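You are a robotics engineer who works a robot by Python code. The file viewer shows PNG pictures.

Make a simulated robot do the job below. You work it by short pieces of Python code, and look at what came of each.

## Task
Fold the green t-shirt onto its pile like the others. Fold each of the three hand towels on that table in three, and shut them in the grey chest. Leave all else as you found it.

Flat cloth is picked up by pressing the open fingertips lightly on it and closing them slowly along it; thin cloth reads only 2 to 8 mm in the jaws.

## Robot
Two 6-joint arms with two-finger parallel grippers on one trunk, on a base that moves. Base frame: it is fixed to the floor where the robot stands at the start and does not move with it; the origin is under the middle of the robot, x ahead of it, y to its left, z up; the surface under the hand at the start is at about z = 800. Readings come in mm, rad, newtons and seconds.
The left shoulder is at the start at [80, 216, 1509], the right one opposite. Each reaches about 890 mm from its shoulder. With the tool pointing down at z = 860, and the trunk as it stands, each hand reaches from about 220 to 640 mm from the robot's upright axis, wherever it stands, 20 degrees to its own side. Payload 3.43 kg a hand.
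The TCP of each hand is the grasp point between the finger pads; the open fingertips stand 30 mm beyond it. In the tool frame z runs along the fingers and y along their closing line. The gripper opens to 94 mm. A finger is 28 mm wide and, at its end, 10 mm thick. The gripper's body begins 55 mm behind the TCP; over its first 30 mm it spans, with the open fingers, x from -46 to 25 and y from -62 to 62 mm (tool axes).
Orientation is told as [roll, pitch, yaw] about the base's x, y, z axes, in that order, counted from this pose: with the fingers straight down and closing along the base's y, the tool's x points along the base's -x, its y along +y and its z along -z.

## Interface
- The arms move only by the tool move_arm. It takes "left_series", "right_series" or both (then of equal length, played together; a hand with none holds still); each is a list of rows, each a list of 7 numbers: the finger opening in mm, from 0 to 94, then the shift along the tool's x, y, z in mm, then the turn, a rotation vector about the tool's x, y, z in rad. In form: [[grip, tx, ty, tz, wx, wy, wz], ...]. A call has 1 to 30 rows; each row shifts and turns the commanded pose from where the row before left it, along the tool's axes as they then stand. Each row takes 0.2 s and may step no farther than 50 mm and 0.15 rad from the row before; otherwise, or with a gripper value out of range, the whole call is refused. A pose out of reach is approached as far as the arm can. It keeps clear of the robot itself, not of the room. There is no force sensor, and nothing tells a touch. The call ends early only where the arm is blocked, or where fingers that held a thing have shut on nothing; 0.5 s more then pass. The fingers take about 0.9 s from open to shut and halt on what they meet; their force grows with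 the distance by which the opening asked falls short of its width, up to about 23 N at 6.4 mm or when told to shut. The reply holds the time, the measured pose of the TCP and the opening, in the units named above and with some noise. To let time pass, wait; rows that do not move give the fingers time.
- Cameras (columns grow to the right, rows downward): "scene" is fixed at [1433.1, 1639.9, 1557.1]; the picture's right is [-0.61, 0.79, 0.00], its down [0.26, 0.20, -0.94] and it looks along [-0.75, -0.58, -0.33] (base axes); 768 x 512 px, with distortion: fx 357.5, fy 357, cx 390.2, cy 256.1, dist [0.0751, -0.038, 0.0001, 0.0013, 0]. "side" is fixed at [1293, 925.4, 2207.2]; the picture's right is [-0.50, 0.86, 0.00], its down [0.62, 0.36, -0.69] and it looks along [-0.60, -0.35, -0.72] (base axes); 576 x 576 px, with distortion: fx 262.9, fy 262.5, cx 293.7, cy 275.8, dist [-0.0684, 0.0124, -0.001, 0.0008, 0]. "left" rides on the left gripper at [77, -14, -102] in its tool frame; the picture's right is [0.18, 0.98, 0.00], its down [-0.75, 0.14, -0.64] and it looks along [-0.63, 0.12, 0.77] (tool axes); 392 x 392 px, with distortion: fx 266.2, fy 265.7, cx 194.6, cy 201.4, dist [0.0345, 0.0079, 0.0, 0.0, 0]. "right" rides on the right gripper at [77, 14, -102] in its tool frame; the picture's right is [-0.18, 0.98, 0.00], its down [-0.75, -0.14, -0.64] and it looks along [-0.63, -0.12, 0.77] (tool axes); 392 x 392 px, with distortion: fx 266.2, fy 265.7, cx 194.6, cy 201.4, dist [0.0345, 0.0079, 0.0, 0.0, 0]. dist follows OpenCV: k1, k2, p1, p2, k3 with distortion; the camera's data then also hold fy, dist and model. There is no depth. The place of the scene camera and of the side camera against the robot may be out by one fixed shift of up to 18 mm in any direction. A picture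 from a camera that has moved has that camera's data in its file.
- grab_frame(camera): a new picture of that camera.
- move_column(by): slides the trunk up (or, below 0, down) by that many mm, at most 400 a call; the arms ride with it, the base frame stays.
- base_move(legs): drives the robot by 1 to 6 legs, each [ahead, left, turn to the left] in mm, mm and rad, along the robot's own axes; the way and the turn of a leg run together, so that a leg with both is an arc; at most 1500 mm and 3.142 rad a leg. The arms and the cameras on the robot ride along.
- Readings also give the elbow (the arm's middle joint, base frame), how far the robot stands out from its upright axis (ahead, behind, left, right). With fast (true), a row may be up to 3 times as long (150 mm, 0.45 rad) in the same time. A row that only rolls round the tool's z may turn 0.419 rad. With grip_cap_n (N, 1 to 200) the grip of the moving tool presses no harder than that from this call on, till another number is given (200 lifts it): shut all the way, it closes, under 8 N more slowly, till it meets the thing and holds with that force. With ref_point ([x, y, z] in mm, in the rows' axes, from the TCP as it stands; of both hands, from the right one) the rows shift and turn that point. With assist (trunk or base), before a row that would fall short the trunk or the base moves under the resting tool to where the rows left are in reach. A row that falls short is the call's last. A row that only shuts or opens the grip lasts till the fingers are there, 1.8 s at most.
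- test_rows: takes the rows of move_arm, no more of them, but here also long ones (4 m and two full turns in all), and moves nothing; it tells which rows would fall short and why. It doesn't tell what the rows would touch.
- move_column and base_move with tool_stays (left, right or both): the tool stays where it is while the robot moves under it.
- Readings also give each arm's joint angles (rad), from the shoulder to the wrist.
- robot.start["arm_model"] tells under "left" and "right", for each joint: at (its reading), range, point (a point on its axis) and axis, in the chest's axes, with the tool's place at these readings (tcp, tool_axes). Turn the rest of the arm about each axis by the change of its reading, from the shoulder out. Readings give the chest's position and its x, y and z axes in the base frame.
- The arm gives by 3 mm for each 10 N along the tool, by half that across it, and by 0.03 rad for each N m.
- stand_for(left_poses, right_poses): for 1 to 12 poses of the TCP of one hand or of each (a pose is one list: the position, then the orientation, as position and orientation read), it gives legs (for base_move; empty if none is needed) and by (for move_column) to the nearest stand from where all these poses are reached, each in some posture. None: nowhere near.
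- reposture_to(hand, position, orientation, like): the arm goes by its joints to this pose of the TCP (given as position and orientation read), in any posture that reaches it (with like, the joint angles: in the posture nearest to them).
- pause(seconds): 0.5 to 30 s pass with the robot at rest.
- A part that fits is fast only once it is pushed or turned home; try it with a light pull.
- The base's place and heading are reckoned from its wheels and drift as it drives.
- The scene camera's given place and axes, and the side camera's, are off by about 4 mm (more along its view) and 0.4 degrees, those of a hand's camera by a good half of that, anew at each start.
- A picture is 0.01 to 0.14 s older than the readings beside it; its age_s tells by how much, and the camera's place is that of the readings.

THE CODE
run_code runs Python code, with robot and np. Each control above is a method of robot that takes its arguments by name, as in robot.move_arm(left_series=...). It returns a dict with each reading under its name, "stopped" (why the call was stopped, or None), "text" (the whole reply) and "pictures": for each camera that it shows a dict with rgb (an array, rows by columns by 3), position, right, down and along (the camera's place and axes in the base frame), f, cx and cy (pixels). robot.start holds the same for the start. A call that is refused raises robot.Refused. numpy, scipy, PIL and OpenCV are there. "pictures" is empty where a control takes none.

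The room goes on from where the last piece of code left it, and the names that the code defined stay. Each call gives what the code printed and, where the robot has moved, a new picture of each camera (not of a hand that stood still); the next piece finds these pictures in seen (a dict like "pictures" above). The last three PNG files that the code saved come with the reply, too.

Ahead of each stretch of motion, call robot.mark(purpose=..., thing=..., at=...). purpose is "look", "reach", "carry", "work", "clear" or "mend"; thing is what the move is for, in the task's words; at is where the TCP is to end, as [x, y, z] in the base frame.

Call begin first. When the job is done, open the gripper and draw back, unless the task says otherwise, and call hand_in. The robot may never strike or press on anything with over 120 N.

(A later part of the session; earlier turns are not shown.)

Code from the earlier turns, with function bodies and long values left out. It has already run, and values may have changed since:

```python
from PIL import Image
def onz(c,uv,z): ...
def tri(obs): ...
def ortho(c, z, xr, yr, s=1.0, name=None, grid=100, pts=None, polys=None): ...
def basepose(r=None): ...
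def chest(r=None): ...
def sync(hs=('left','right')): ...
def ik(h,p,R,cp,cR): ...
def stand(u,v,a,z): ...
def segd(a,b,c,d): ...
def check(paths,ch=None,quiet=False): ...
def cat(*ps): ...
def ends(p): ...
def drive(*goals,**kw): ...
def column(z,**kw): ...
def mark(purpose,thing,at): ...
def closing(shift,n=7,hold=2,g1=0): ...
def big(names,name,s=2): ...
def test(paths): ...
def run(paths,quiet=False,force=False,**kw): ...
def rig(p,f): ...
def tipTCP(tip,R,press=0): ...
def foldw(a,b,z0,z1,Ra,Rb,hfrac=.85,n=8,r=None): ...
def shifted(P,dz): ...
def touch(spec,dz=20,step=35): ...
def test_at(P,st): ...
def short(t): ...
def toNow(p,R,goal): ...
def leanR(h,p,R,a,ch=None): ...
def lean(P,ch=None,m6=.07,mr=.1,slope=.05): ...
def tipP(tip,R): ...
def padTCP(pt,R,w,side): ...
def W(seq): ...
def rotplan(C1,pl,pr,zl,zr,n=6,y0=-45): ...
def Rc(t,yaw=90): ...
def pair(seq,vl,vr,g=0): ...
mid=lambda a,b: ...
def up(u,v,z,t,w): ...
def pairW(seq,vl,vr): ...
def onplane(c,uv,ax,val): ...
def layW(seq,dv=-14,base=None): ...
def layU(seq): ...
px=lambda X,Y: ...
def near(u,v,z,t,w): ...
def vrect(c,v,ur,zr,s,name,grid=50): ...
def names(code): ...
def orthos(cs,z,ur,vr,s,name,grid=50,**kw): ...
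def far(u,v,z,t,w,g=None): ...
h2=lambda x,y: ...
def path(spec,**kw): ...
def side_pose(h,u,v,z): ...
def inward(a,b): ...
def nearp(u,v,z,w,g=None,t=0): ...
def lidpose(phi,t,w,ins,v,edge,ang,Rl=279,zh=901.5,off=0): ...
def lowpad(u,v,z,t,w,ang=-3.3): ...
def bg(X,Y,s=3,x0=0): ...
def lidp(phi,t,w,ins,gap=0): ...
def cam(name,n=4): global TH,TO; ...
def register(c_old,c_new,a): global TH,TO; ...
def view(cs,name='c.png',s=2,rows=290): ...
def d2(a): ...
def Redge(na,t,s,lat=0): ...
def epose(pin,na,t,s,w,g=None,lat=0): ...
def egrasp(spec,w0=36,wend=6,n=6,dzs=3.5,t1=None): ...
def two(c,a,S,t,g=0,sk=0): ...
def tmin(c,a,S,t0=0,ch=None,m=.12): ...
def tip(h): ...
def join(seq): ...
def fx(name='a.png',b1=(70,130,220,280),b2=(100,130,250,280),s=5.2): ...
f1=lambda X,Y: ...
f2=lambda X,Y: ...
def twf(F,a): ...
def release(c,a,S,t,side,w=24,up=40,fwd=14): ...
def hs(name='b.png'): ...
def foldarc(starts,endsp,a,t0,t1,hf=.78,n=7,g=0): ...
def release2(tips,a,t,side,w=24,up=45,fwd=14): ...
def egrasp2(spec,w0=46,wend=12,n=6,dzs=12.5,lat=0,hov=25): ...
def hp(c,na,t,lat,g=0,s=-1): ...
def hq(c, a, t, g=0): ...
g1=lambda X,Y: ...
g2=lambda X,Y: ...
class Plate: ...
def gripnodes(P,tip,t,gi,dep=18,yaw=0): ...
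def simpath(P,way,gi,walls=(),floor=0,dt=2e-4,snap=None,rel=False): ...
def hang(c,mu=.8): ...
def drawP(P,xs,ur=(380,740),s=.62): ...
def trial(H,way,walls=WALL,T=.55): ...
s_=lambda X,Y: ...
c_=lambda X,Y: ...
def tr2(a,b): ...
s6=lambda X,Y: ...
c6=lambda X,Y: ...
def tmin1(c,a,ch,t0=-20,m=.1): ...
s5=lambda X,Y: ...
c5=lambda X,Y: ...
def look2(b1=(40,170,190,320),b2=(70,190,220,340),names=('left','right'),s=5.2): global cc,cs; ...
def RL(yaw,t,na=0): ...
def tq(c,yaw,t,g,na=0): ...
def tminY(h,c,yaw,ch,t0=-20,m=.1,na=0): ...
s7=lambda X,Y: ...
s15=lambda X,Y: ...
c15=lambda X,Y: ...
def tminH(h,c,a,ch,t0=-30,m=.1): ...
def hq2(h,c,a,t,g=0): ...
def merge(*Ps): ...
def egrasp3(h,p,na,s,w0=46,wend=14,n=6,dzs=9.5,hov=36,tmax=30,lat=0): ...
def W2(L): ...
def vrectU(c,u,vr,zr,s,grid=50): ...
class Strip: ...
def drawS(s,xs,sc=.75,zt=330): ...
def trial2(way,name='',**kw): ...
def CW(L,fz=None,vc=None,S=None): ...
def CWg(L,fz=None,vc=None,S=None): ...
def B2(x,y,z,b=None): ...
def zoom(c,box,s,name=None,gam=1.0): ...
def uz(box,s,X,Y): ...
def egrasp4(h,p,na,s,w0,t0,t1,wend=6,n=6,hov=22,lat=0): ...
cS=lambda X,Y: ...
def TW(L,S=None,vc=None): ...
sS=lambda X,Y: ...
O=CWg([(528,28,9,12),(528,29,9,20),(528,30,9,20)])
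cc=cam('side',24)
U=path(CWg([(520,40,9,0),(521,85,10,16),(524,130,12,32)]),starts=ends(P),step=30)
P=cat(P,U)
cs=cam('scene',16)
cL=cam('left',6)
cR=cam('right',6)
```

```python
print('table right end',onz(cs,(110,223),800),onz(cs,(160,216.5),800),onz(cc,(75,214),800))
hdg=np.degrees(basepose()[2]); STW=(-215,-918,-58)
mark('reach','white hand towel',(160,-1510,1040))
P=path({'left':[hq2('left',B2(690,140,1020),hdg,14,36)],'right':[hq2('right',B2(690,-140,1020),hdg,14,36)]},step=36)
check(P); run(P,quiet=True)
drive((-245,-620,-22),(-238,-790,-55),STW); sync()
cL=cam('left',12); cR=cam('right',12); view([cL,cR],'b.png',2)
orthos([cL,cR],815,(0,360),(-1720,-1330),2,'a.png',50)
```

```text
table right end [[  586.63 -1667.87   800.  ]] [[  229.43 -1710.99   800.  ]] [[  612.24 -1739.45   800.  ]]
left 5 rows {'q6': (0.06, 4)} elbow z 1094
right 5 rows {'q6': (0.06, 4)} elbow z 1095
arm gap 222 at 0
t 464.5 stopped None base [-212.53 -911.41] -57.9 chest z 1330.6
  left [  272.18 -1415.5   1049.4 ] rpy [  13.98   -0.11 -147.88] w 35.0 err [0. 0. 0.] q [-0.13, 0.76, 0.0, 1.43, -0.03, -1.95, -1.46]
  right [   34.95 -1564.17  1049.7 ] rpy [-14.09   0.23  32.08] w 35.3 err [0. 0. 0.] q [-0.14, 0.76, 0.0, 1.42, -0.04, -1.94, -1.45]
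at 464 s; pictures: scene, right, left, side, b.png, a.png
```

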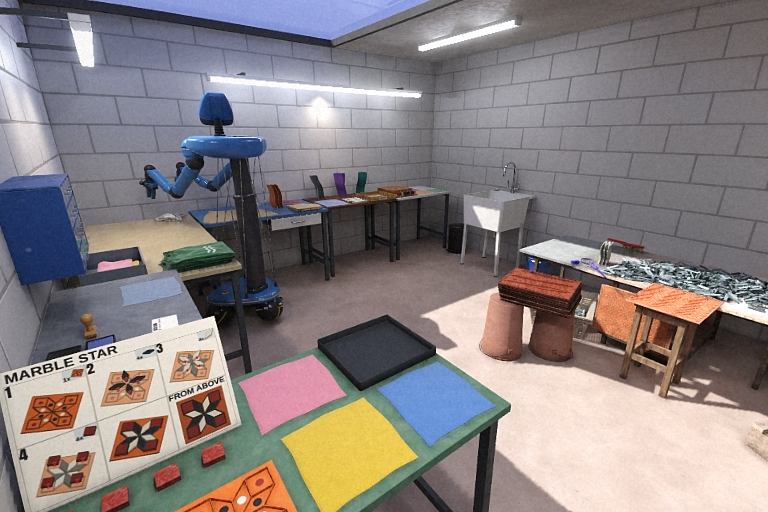

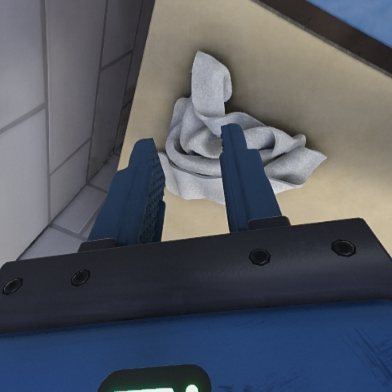

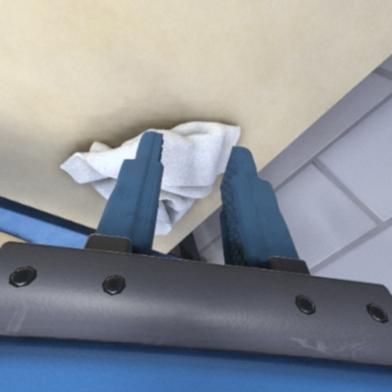

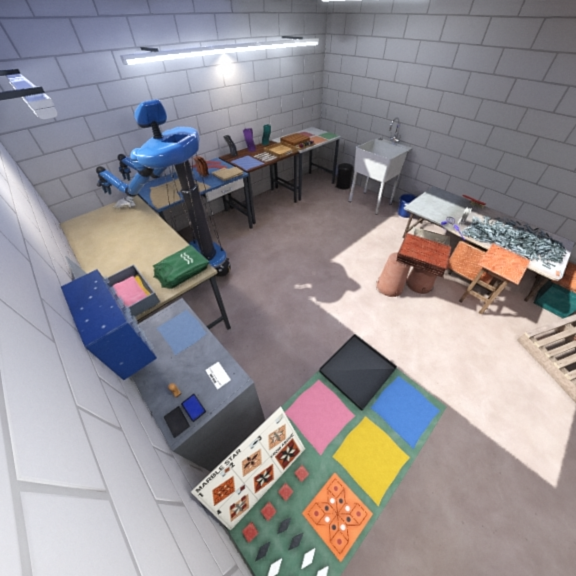

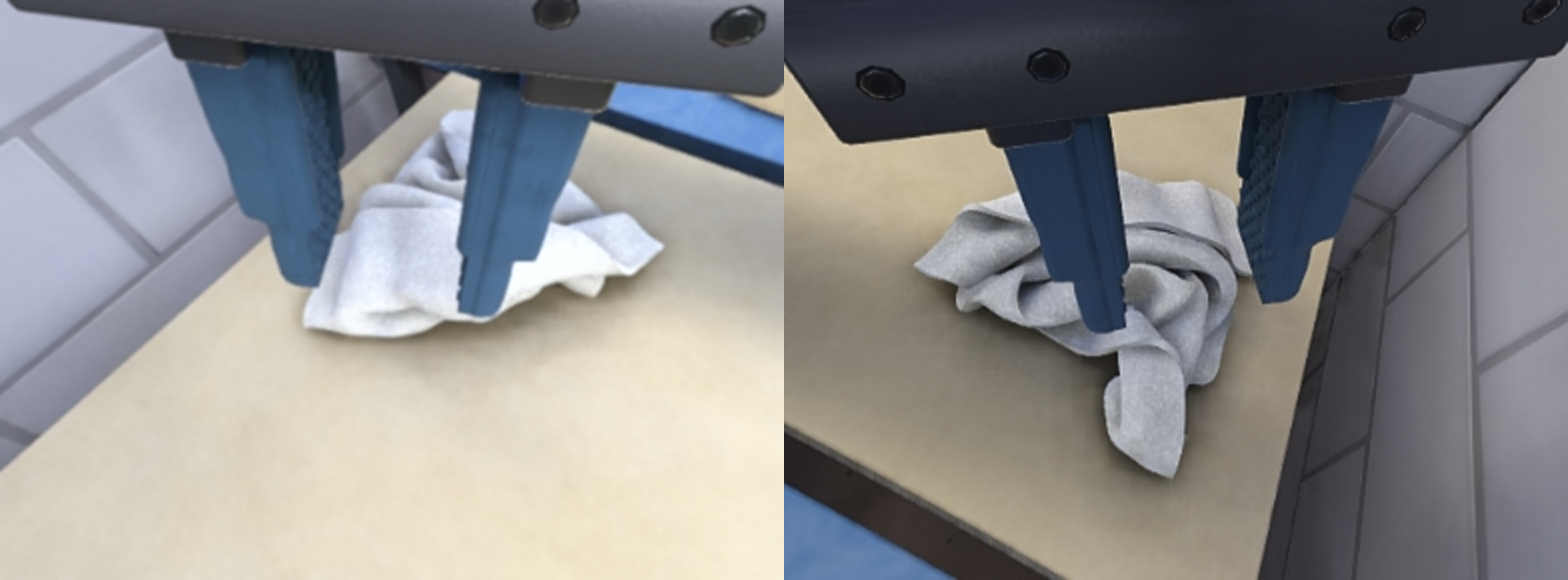

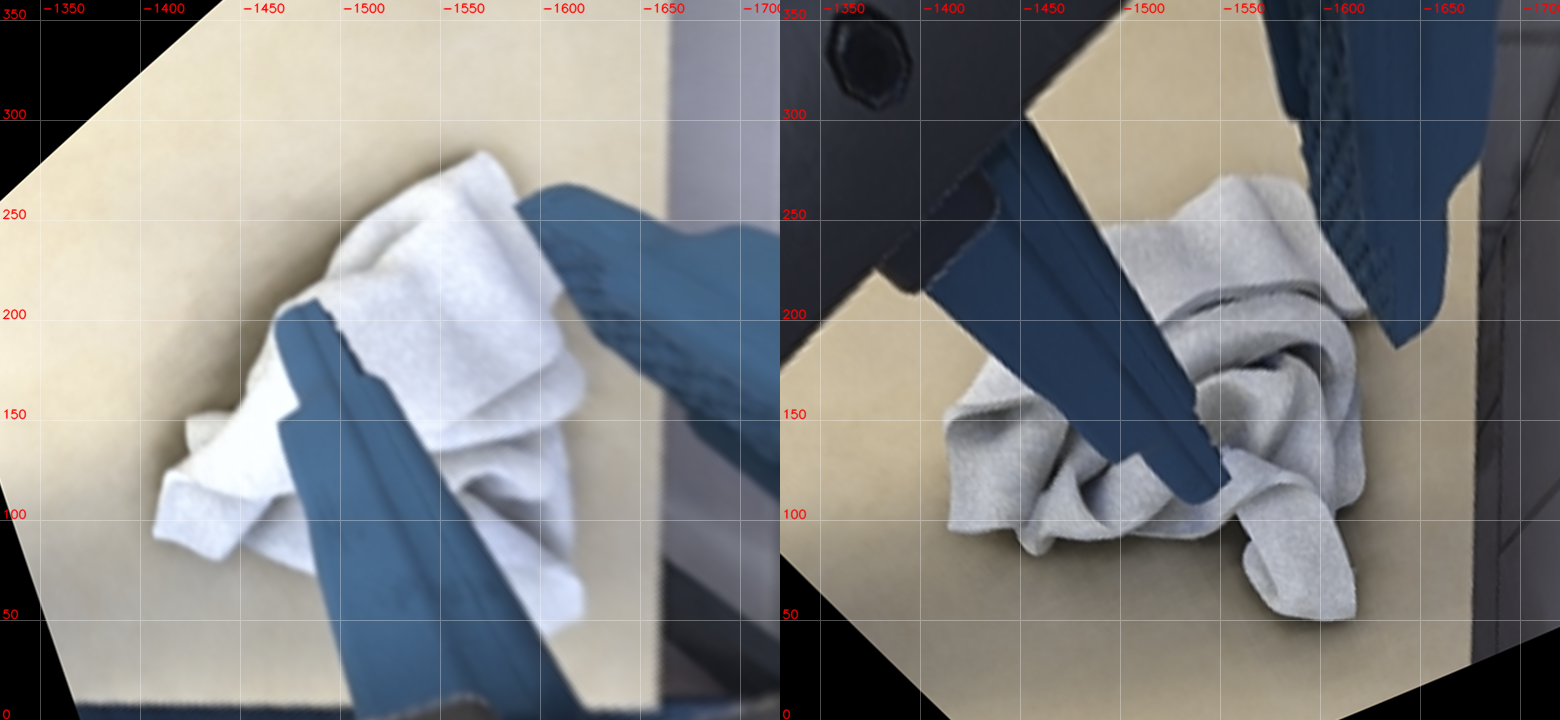

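```python
cL=cam('left',24); cR=cam('right',24); cL0,cR0=cL,cR
bL=(50,110,250,245); bR=(145,40,335,215)
im=zoom(cL,bL,7,None,1.0).astype(np.float32); Image.fromarray(np.clip((im-110)*1.75,0,255).astype(np.uint8)).save('a.png')
im=zoom(cR,bR,6.5,None,1.0).astype(np.float32); Image.fromarray(np.clip((im-30)*1.5,0,255).astype(np.uint8)).save('b.png')
cs=cam('scene',24); cc=cam('side',24); fx('c.png',(150,206,190,228),(106,192,142,214),20)
```

```text
at 464 s; pictures: a.png, b.png, c.png
```

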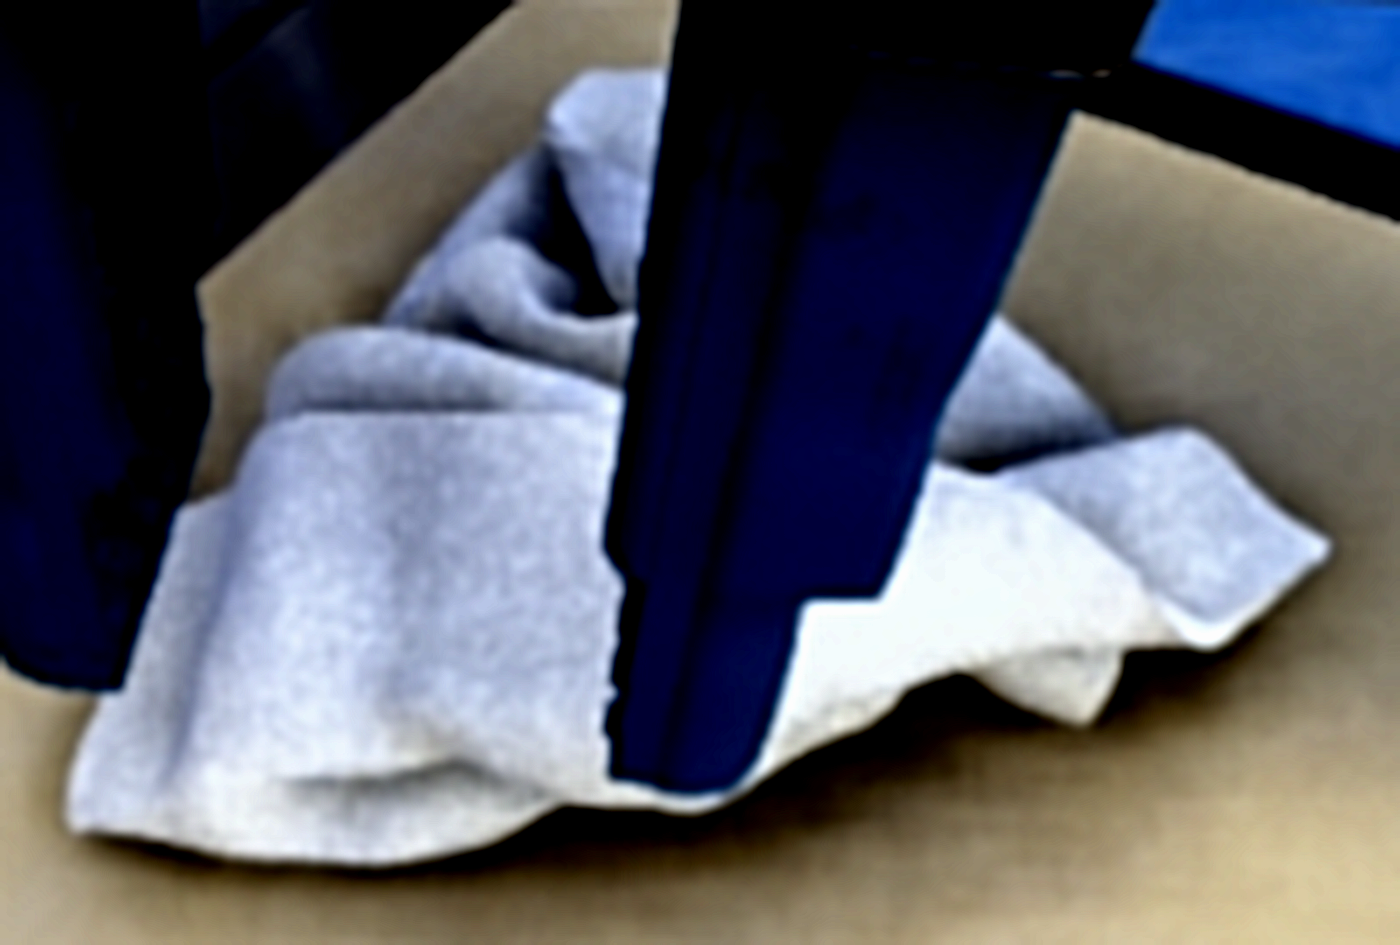

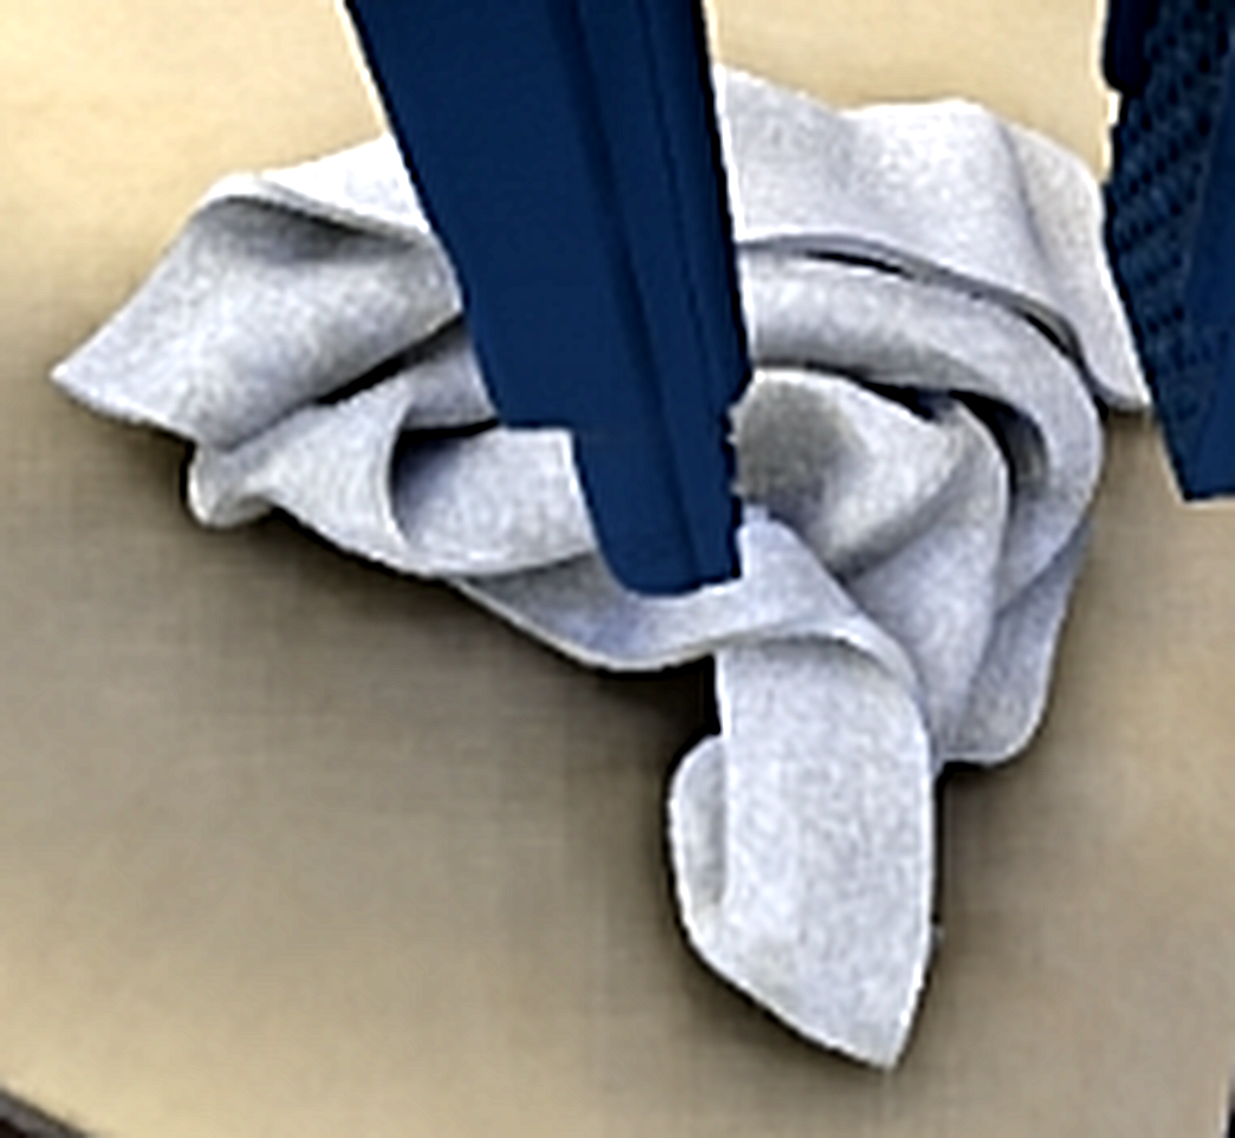

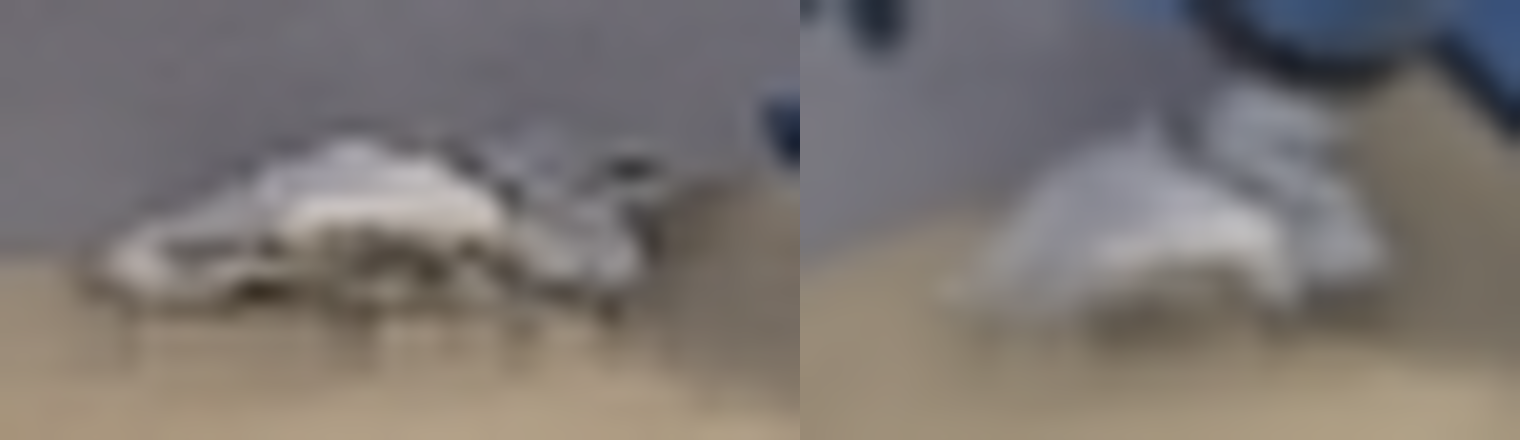

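```python
uL=lambda X,Y:uz(bL,7,X,Y); uR=lambda X,Y:uz(bR,6.5,X,Y)
for n_,l_,r_ in (('A',(1332,547),(52,376)),('arch',(1215,645),(212,195)),('B',(180,510),(1145,408)),('fold',(75,828),(1085,170)),('hem1',(300,412),(1045,310)),('hem2',(600,412),(770,243)),('A2',(1190,428),(195,440))):
    print(n_,tri([(cL0,uL(*l_)),(cR0,uR(*r_))]))
print(Redge(-10,5,1,15)[:,2],Redge(-93,5,-1,15)[:,2])
def gapof(PL,PR,ch):
    a=ik('left',PL[0],PL[1],*ch); b=ik('right',PR[0],PR[1],*ch)
    sa=[(a[1],a[2]),(a[2],PL[0])]; sb=[(b[1],b[2]),(b[2],PR[0])]
    return min(segd(*x,*y) for x in sa for y in sb),min(a[3].values()),min(b[3].values())
for st in ((-200,-905,-84),(-205,-910,-75),(-212,-911,-58)):
  for Hs in (1330,1260):
    ch=stand(*st,Hs); o=[]
    for latL in (10,18,26,34):
        PL=epose((230,-1598,806),-10,8,1,20,lat=-latL if Redge(-10,5,1,15)[1,2]>0 else latL)
        for latR in (15,30):
            PR=epose((120,-1432,810),-93,10,-1,20,lat=latR if Redge(-93,5,-1,15)[0,2]>0 else -latR)
            g=gapof(PL,PR,ch)
            if g[1]>0.05: o.append((latL,latR,int(g[0]),round(float(g[1]),2),round(float(g[2]),2)))
    print(st,Hs,o[:4])
```

```text
A (array([   93.76, -1409.96,   813.56]), [4.351048013943101, 4.351048013943212])
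arch (array([  135.56, -1414.83,   830.43]), [6.162137389536568, 6.162137389536627])
B (array([  212.79, -1623.61,   802.04]), [1.7645474954050577, 1.7645474954051283])
fold (array([  283.18, -1587.17,   795.25]), [2.912416867486216, 2.912416867485865])
hem1 (array([  192.32, -1588.11,   843.25]), [3.628870344821283, 3.6288703448212773])
hem2 (array([  165.32, -1526.73,   856.03]), [6.563837180423712, 6.563837180423715])
A2 (array([   89.35, -1443.33,   822.91]), [6.766561520272181, 6.766561520271961])
[ 0.13  0.24 -0.96] [-0.26 -0.07 -0.96]
(-200, -905, -84) 1330 [(18, 15, 95, 0.24, 0.15), (18, 30, 153, 0.24, 0.42), (26, 15, 101, 0.41, 0.15), (26, 30, 152, 0.41, 0.42)]
(-200, -905, -84) 1260 [(10, 15, 80, 0.3, 0.44), (10, 30, 135, 0.3, 0.74), (18, 15, 87, 0.53, 0.44), (18, 30, 134, 0.53, 0.74)]
(-205, -910, -75) 1330 [(26, 15, 107, 0.16, 0.44), (26, 30, 163, 0.16, 0.71), (34, 15, 114, 0.29, 0.44), (34, 30, 161, 0.29, 0.71)]
(-205, -910, -75) 1260 [(18, 15, 93, 0.26, 0.51), (18, 30, 146, 0.26, 0.68), (26, 15, 100, 0.46, 0.51), (26, 30, 146, 0.46, 0.68)]
(-212, -911, -58) 1330 []
(-212, -911, -58) 1260 []
at 464 s; pictures: none, as the robot has not moved
```

```python
mark('reach','white hand towel',(112,-1412,838))
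pw=epose((112,-1431,866),-95,11,-1,34)
P=path({'left':[tq((225,-1420,985),-100,10,35,na=-70),tq((160,-1418,930),-50,10,34,na=-85),pw]},step=30,rstep=.147); check(P); run(P)
cL=cam('left',12); cR=cam('right',12); view([cL,cR],'b.png',2)
ortho(cL,815,(40,210),(-1520,-1350),4.5,'a.png',25)
```

```text
left 19 rows {'q6': (0.04, 4)} elbow z 1027
t 468.8 stopped None base [-212.56 -911.63] -57.9 chest z 1330.5
  left [  113.53 -1409.14   891.7 ] rpy [-11.12   0.    -5.1 ] w 35.0 err [-0.42 -0.46 -0.51] q [-0.36, 0.48, 0.0, 1.42, 0.06, -1.71, 1.29]
  right [   34.9  -1565.34  1048.9 ] rpy [-14.09   0.23  32.08] w 35.3 err [-0.05 -1.17 -0.8 ] q [-0.14, 0.76, 0.0, 1.42, -0.04, -1.94, -1.45]
at 469 s; pictures: scene, left, side, b.png, a.png
```

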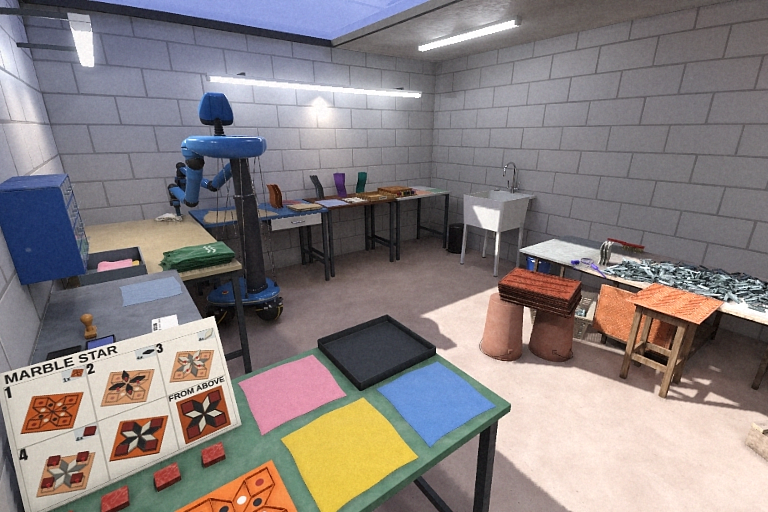

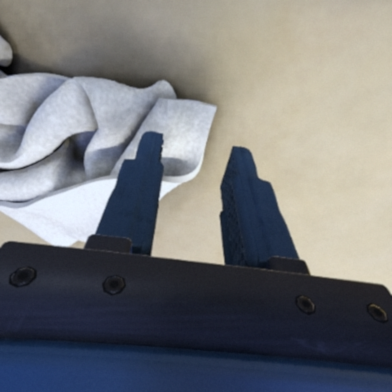

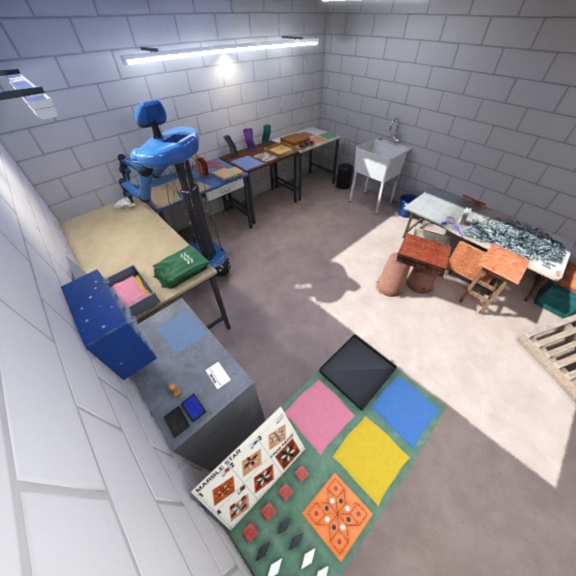

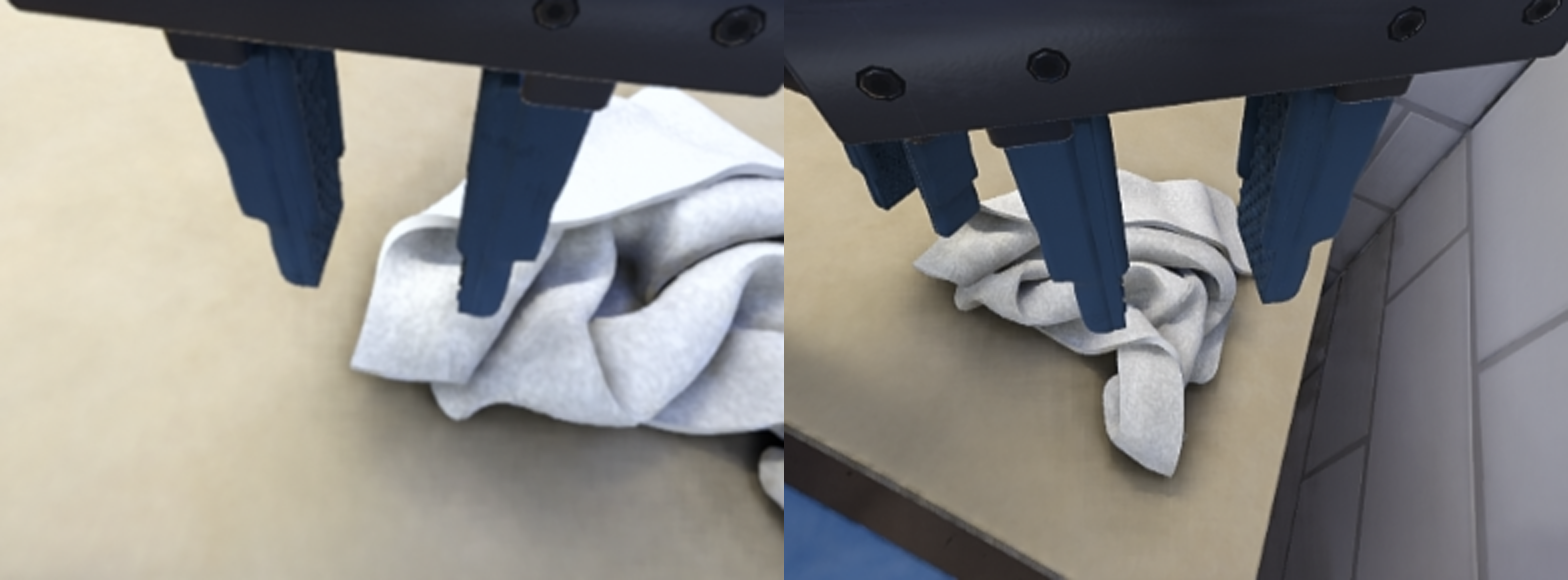

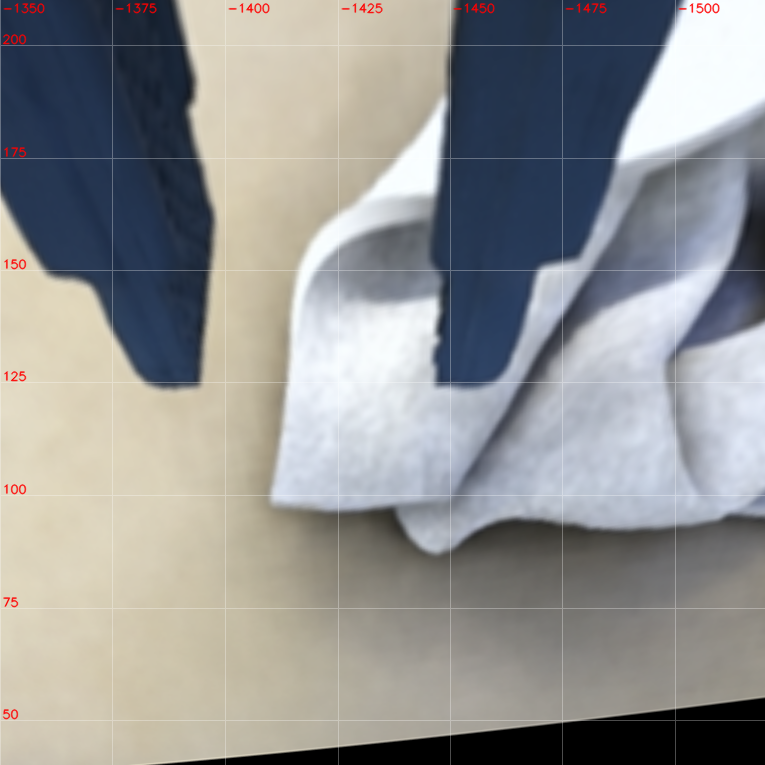

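```python
print('A',tri([(cL0,uL(1332,547)),(cR0,uR(52,376)),(cL,bg(351,367,2))]),'A2',tri([(cL0,uL(1190,428)),(cR0,uR(195,440)),(cL,bg(466,384,2))]))
sync()
A=egrasp4('left',(113,-1430,809),-95,-1,32,11,13,hov=24)
P=cat(*A); check(P); run(P)
cL=cam('left',6); cR=cam('right',6); view([cL,cR],'a.png',2)
```

```text
A (array([   95.35, -1410.14,   815.24]), [5.005285749007782, 4.220562372818237, 2.4309821970103274]) A2 (array([   91.35, -1444.37,   826.05]), [8.406902291328564, 5.852290271760168, 4.0059820216513575])
left 14 rows {} elbow z 1022
t 471.7 stopped None base [-212.59 -911.53] -57.9 chest z 1330.6
  left [  114.12 -1419.87   838.6 ] rpy [-12.89   0.    -5.1 ] w 4.0 err [0.28 0.5  1.04] q [-0.36, 0.47, 0.0, 1.26, 0.06, -1.52, 1.28]
  right [   34.81 -1565.05  1049.1 ] rpy [-14.09   0.23  32.08] w 35.3 err [-0.09  0.29  0.2 ] q [-0.14, 0.76, 0.0, 1.42, -0.04, -1.94, -1.45]
at 472 s; pictures: scene, left, side, a.png
```

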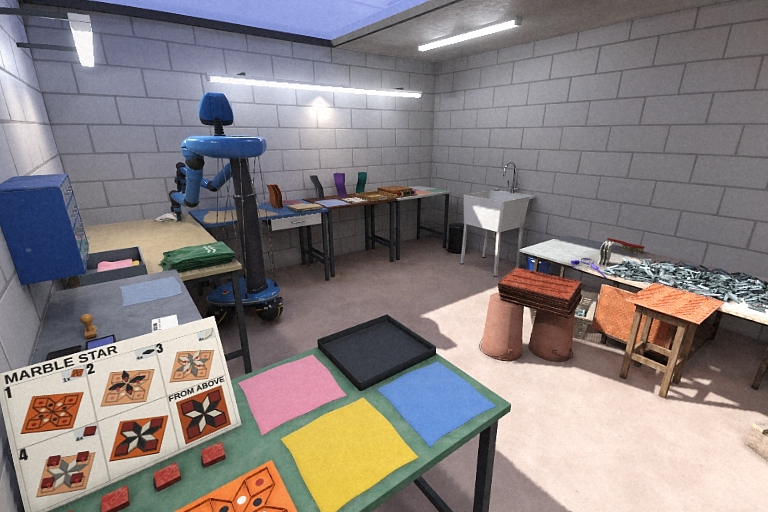

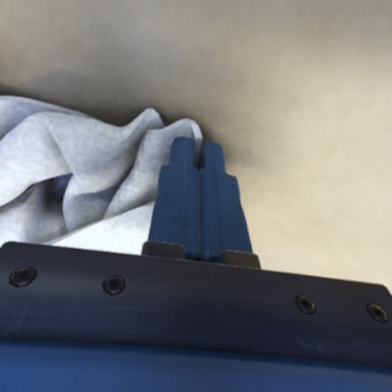

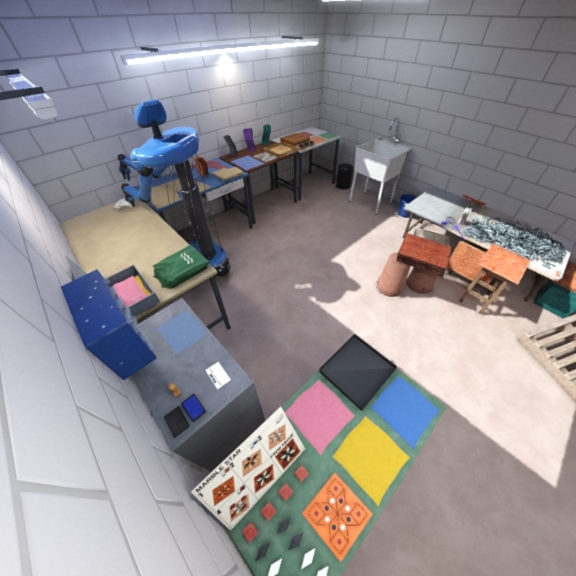

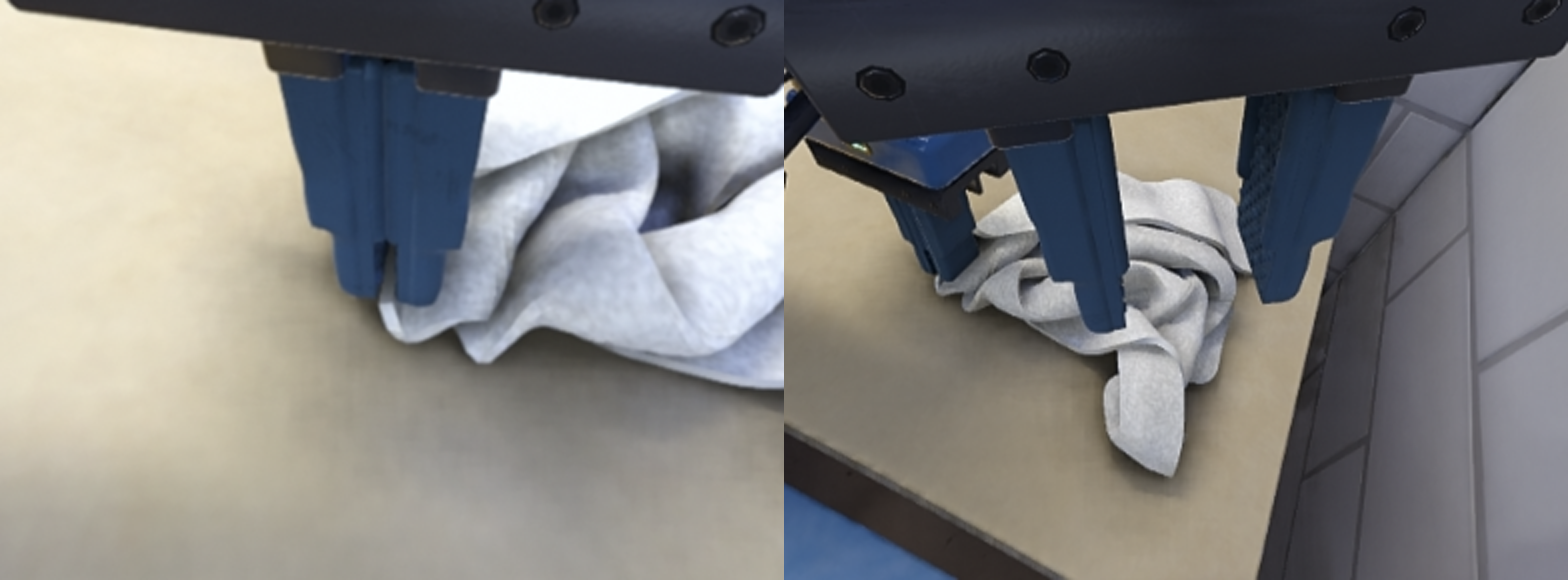

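```python
mark('carry','white hand towel',(290,-1170,920))
def tl_(c,yaw,t,g=0,na=-62): return tq(c,yaw,t,g,na=na)
print([tminY('left',c,y,chest(),na=-62,m=.12) for c,y in (((130,-1400,850),-15),((185,-1330,885),-50),((245,-1250,895),-80),((290,-1170,900),-100))])
P=path({'left':[tq((122,-1412,840),-12,13,0,na=-85),tl_((170,-1345,880),-48,13),tl_((232,-1262,895),-82,18)]},step=24,rstep=.13); check(P); run(P)
cL=cam('left',6); cR=cam('right',12); view([cL,cR],'b.png',2)
cs=cam('scene',12); cc=cam('side',12); fx('a.png',(130,195,200,240),(95,185,160,230),11)
```

```text
[-18, 10, 16, 18]
left 13 rows {'q6': (0.17, 9)} elbow z 978
t 475.3 stopped None base [-212.59 -911.53] -57.9 chest z 1330.5
  left [  226.74 -1254.39   923.7 ] rpy [  6.3  -16.62 -82.91] w 3.3 err [-0.9  -0.58  0.17] q [-0.05, 0.15, 0.0, 1.99, 0.0, -1.83, -0.36]
  right [   34.87 -1565.24  1048.9 ] rpy [-14.09   0.23  32.08] w 35.3 err [-0.03  0.1   0.  ] q [-0.14, 0.76, 0.0, 1.42, -0.04, -1.94, -1.45]
at 475 s; pictures: scene, left, side, b.png, a.png
```

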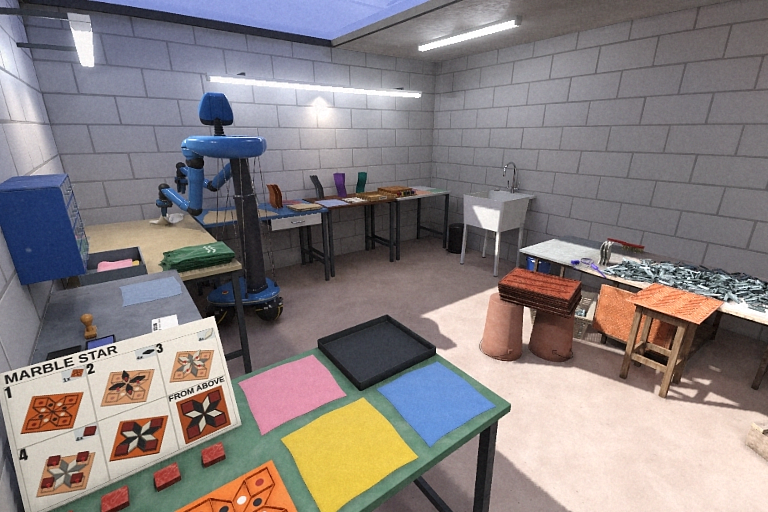

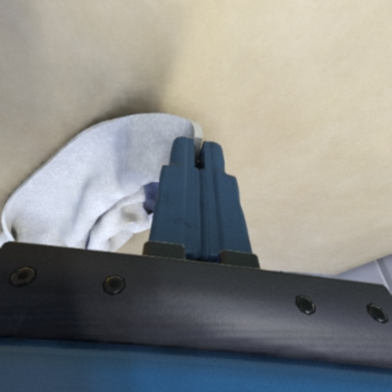

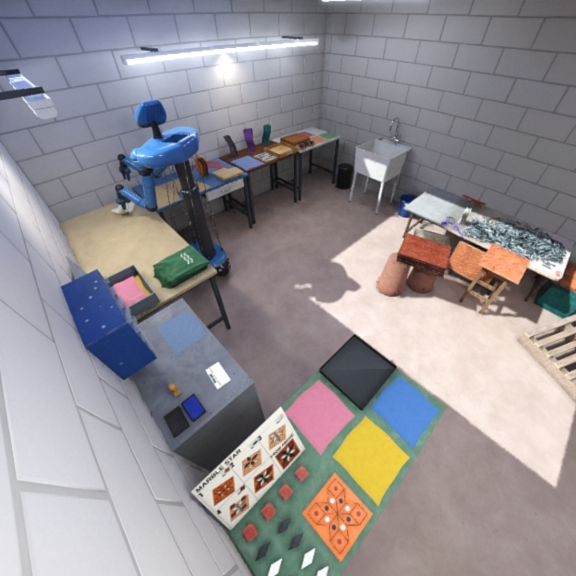

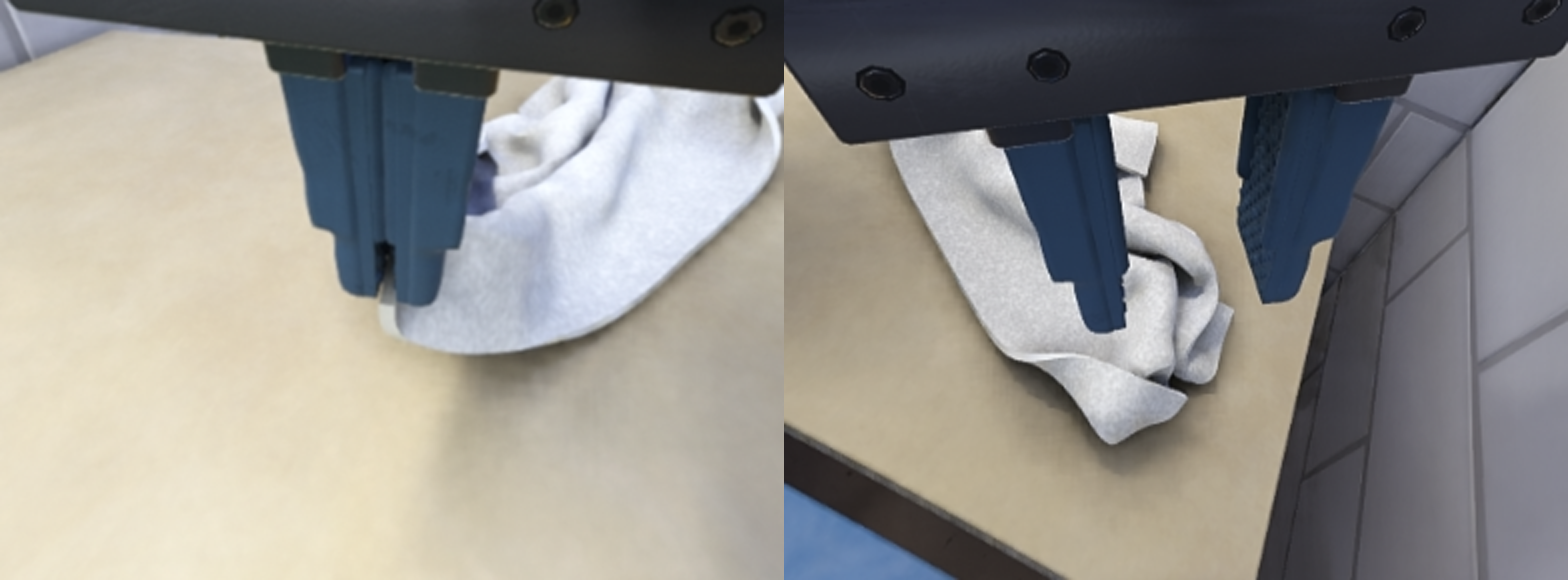

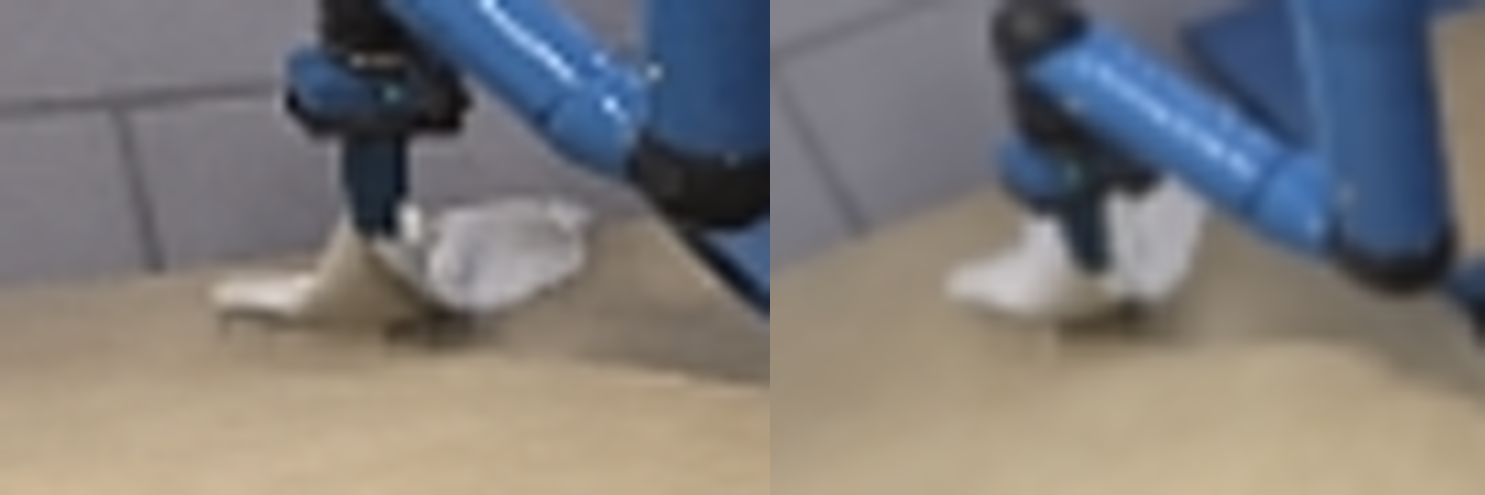

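```python
orthos([cR,cL],812,(20,400),(-1680,-1250),1.8,'a.png',50)
im=zoom(cR,(160,55,350,245),5.5,None,1.0).astype(np.float32); Image.fromarray(np.clip((im-30)*1.25,0,255).astype(np.uint8)).save('b.png')
orthos([cc],812,(20,400),(-1680,-1250),1.8,'c.png',50)
```

```text
at 475 s; pictures: a.png, b.png, c.png
```

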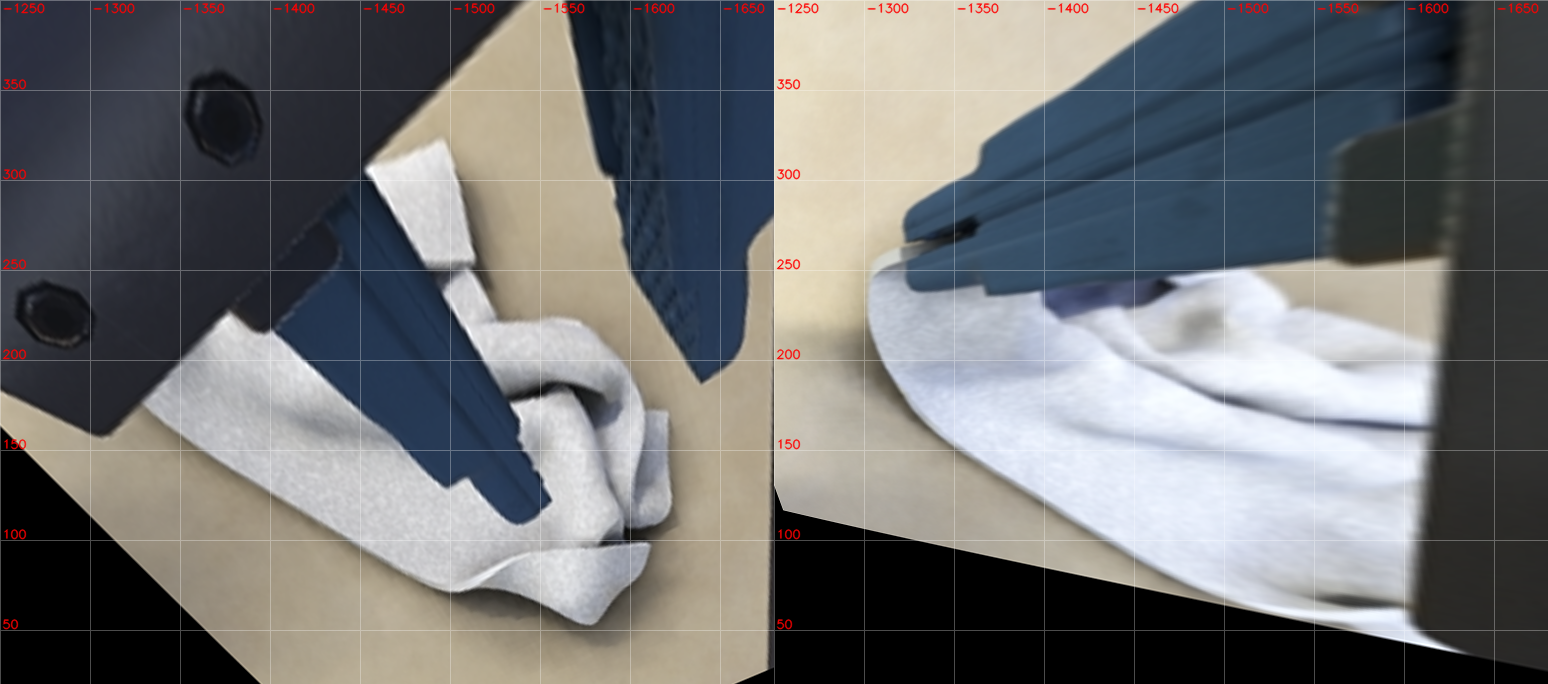

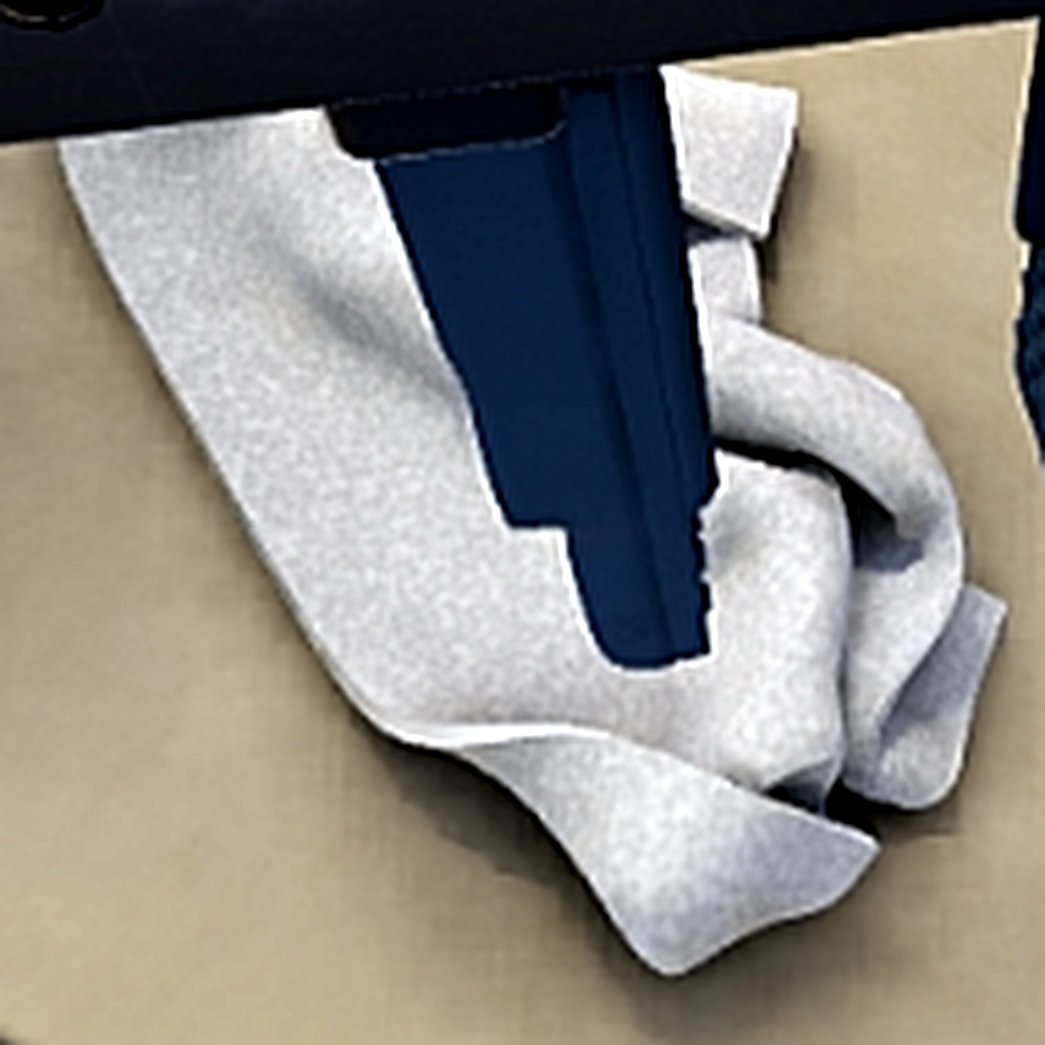

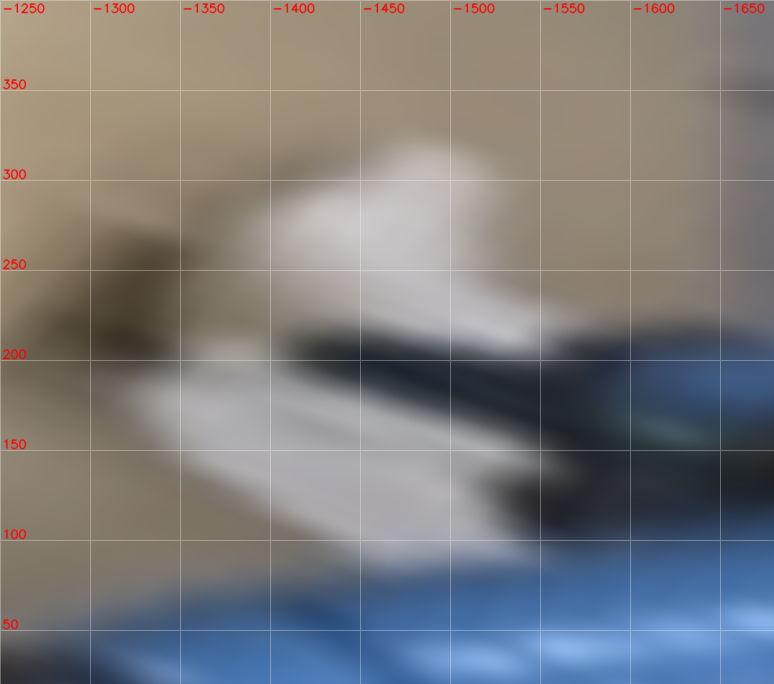

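```python
drive((-232,-805,-32),(-212,-705,0)); sync()
cL=cam('left',6); cR=cam('right',12); view([cL,cR],'b.png',2)
cs=cam('scene',12); cc=cam('side',12); fx('a.png',(120,205,200,265),(110,215,190,275),9.5)
orthos([cR,cc],812,(130,520),(-1000,-480),1.5,'c.png',50)
```

```text
t 479.0 stopped None base [-209.99 -708.53] -1.3 chest z 1330.5
  left [ 316.52 -527.59  924.1 ] rpy [  6.3  -16.67 -26.3 ] w 3.3 err [0. 0. 0.] q [-0.05, 0.15, 0.0, 1.99, 0.0, -1.84, -0.36]
  right [ 470.24 -858.94 1049.2 ] rpy [-14.09   0.29  88.69] w 35.3 err [0. 0. 0.] q [-0.14, 0.76, 0.0, 1.42, -0.04, -1.94, -1.45]
at 479 s; pictures: scene, right, left, side, b.png, a.png, c.png
```

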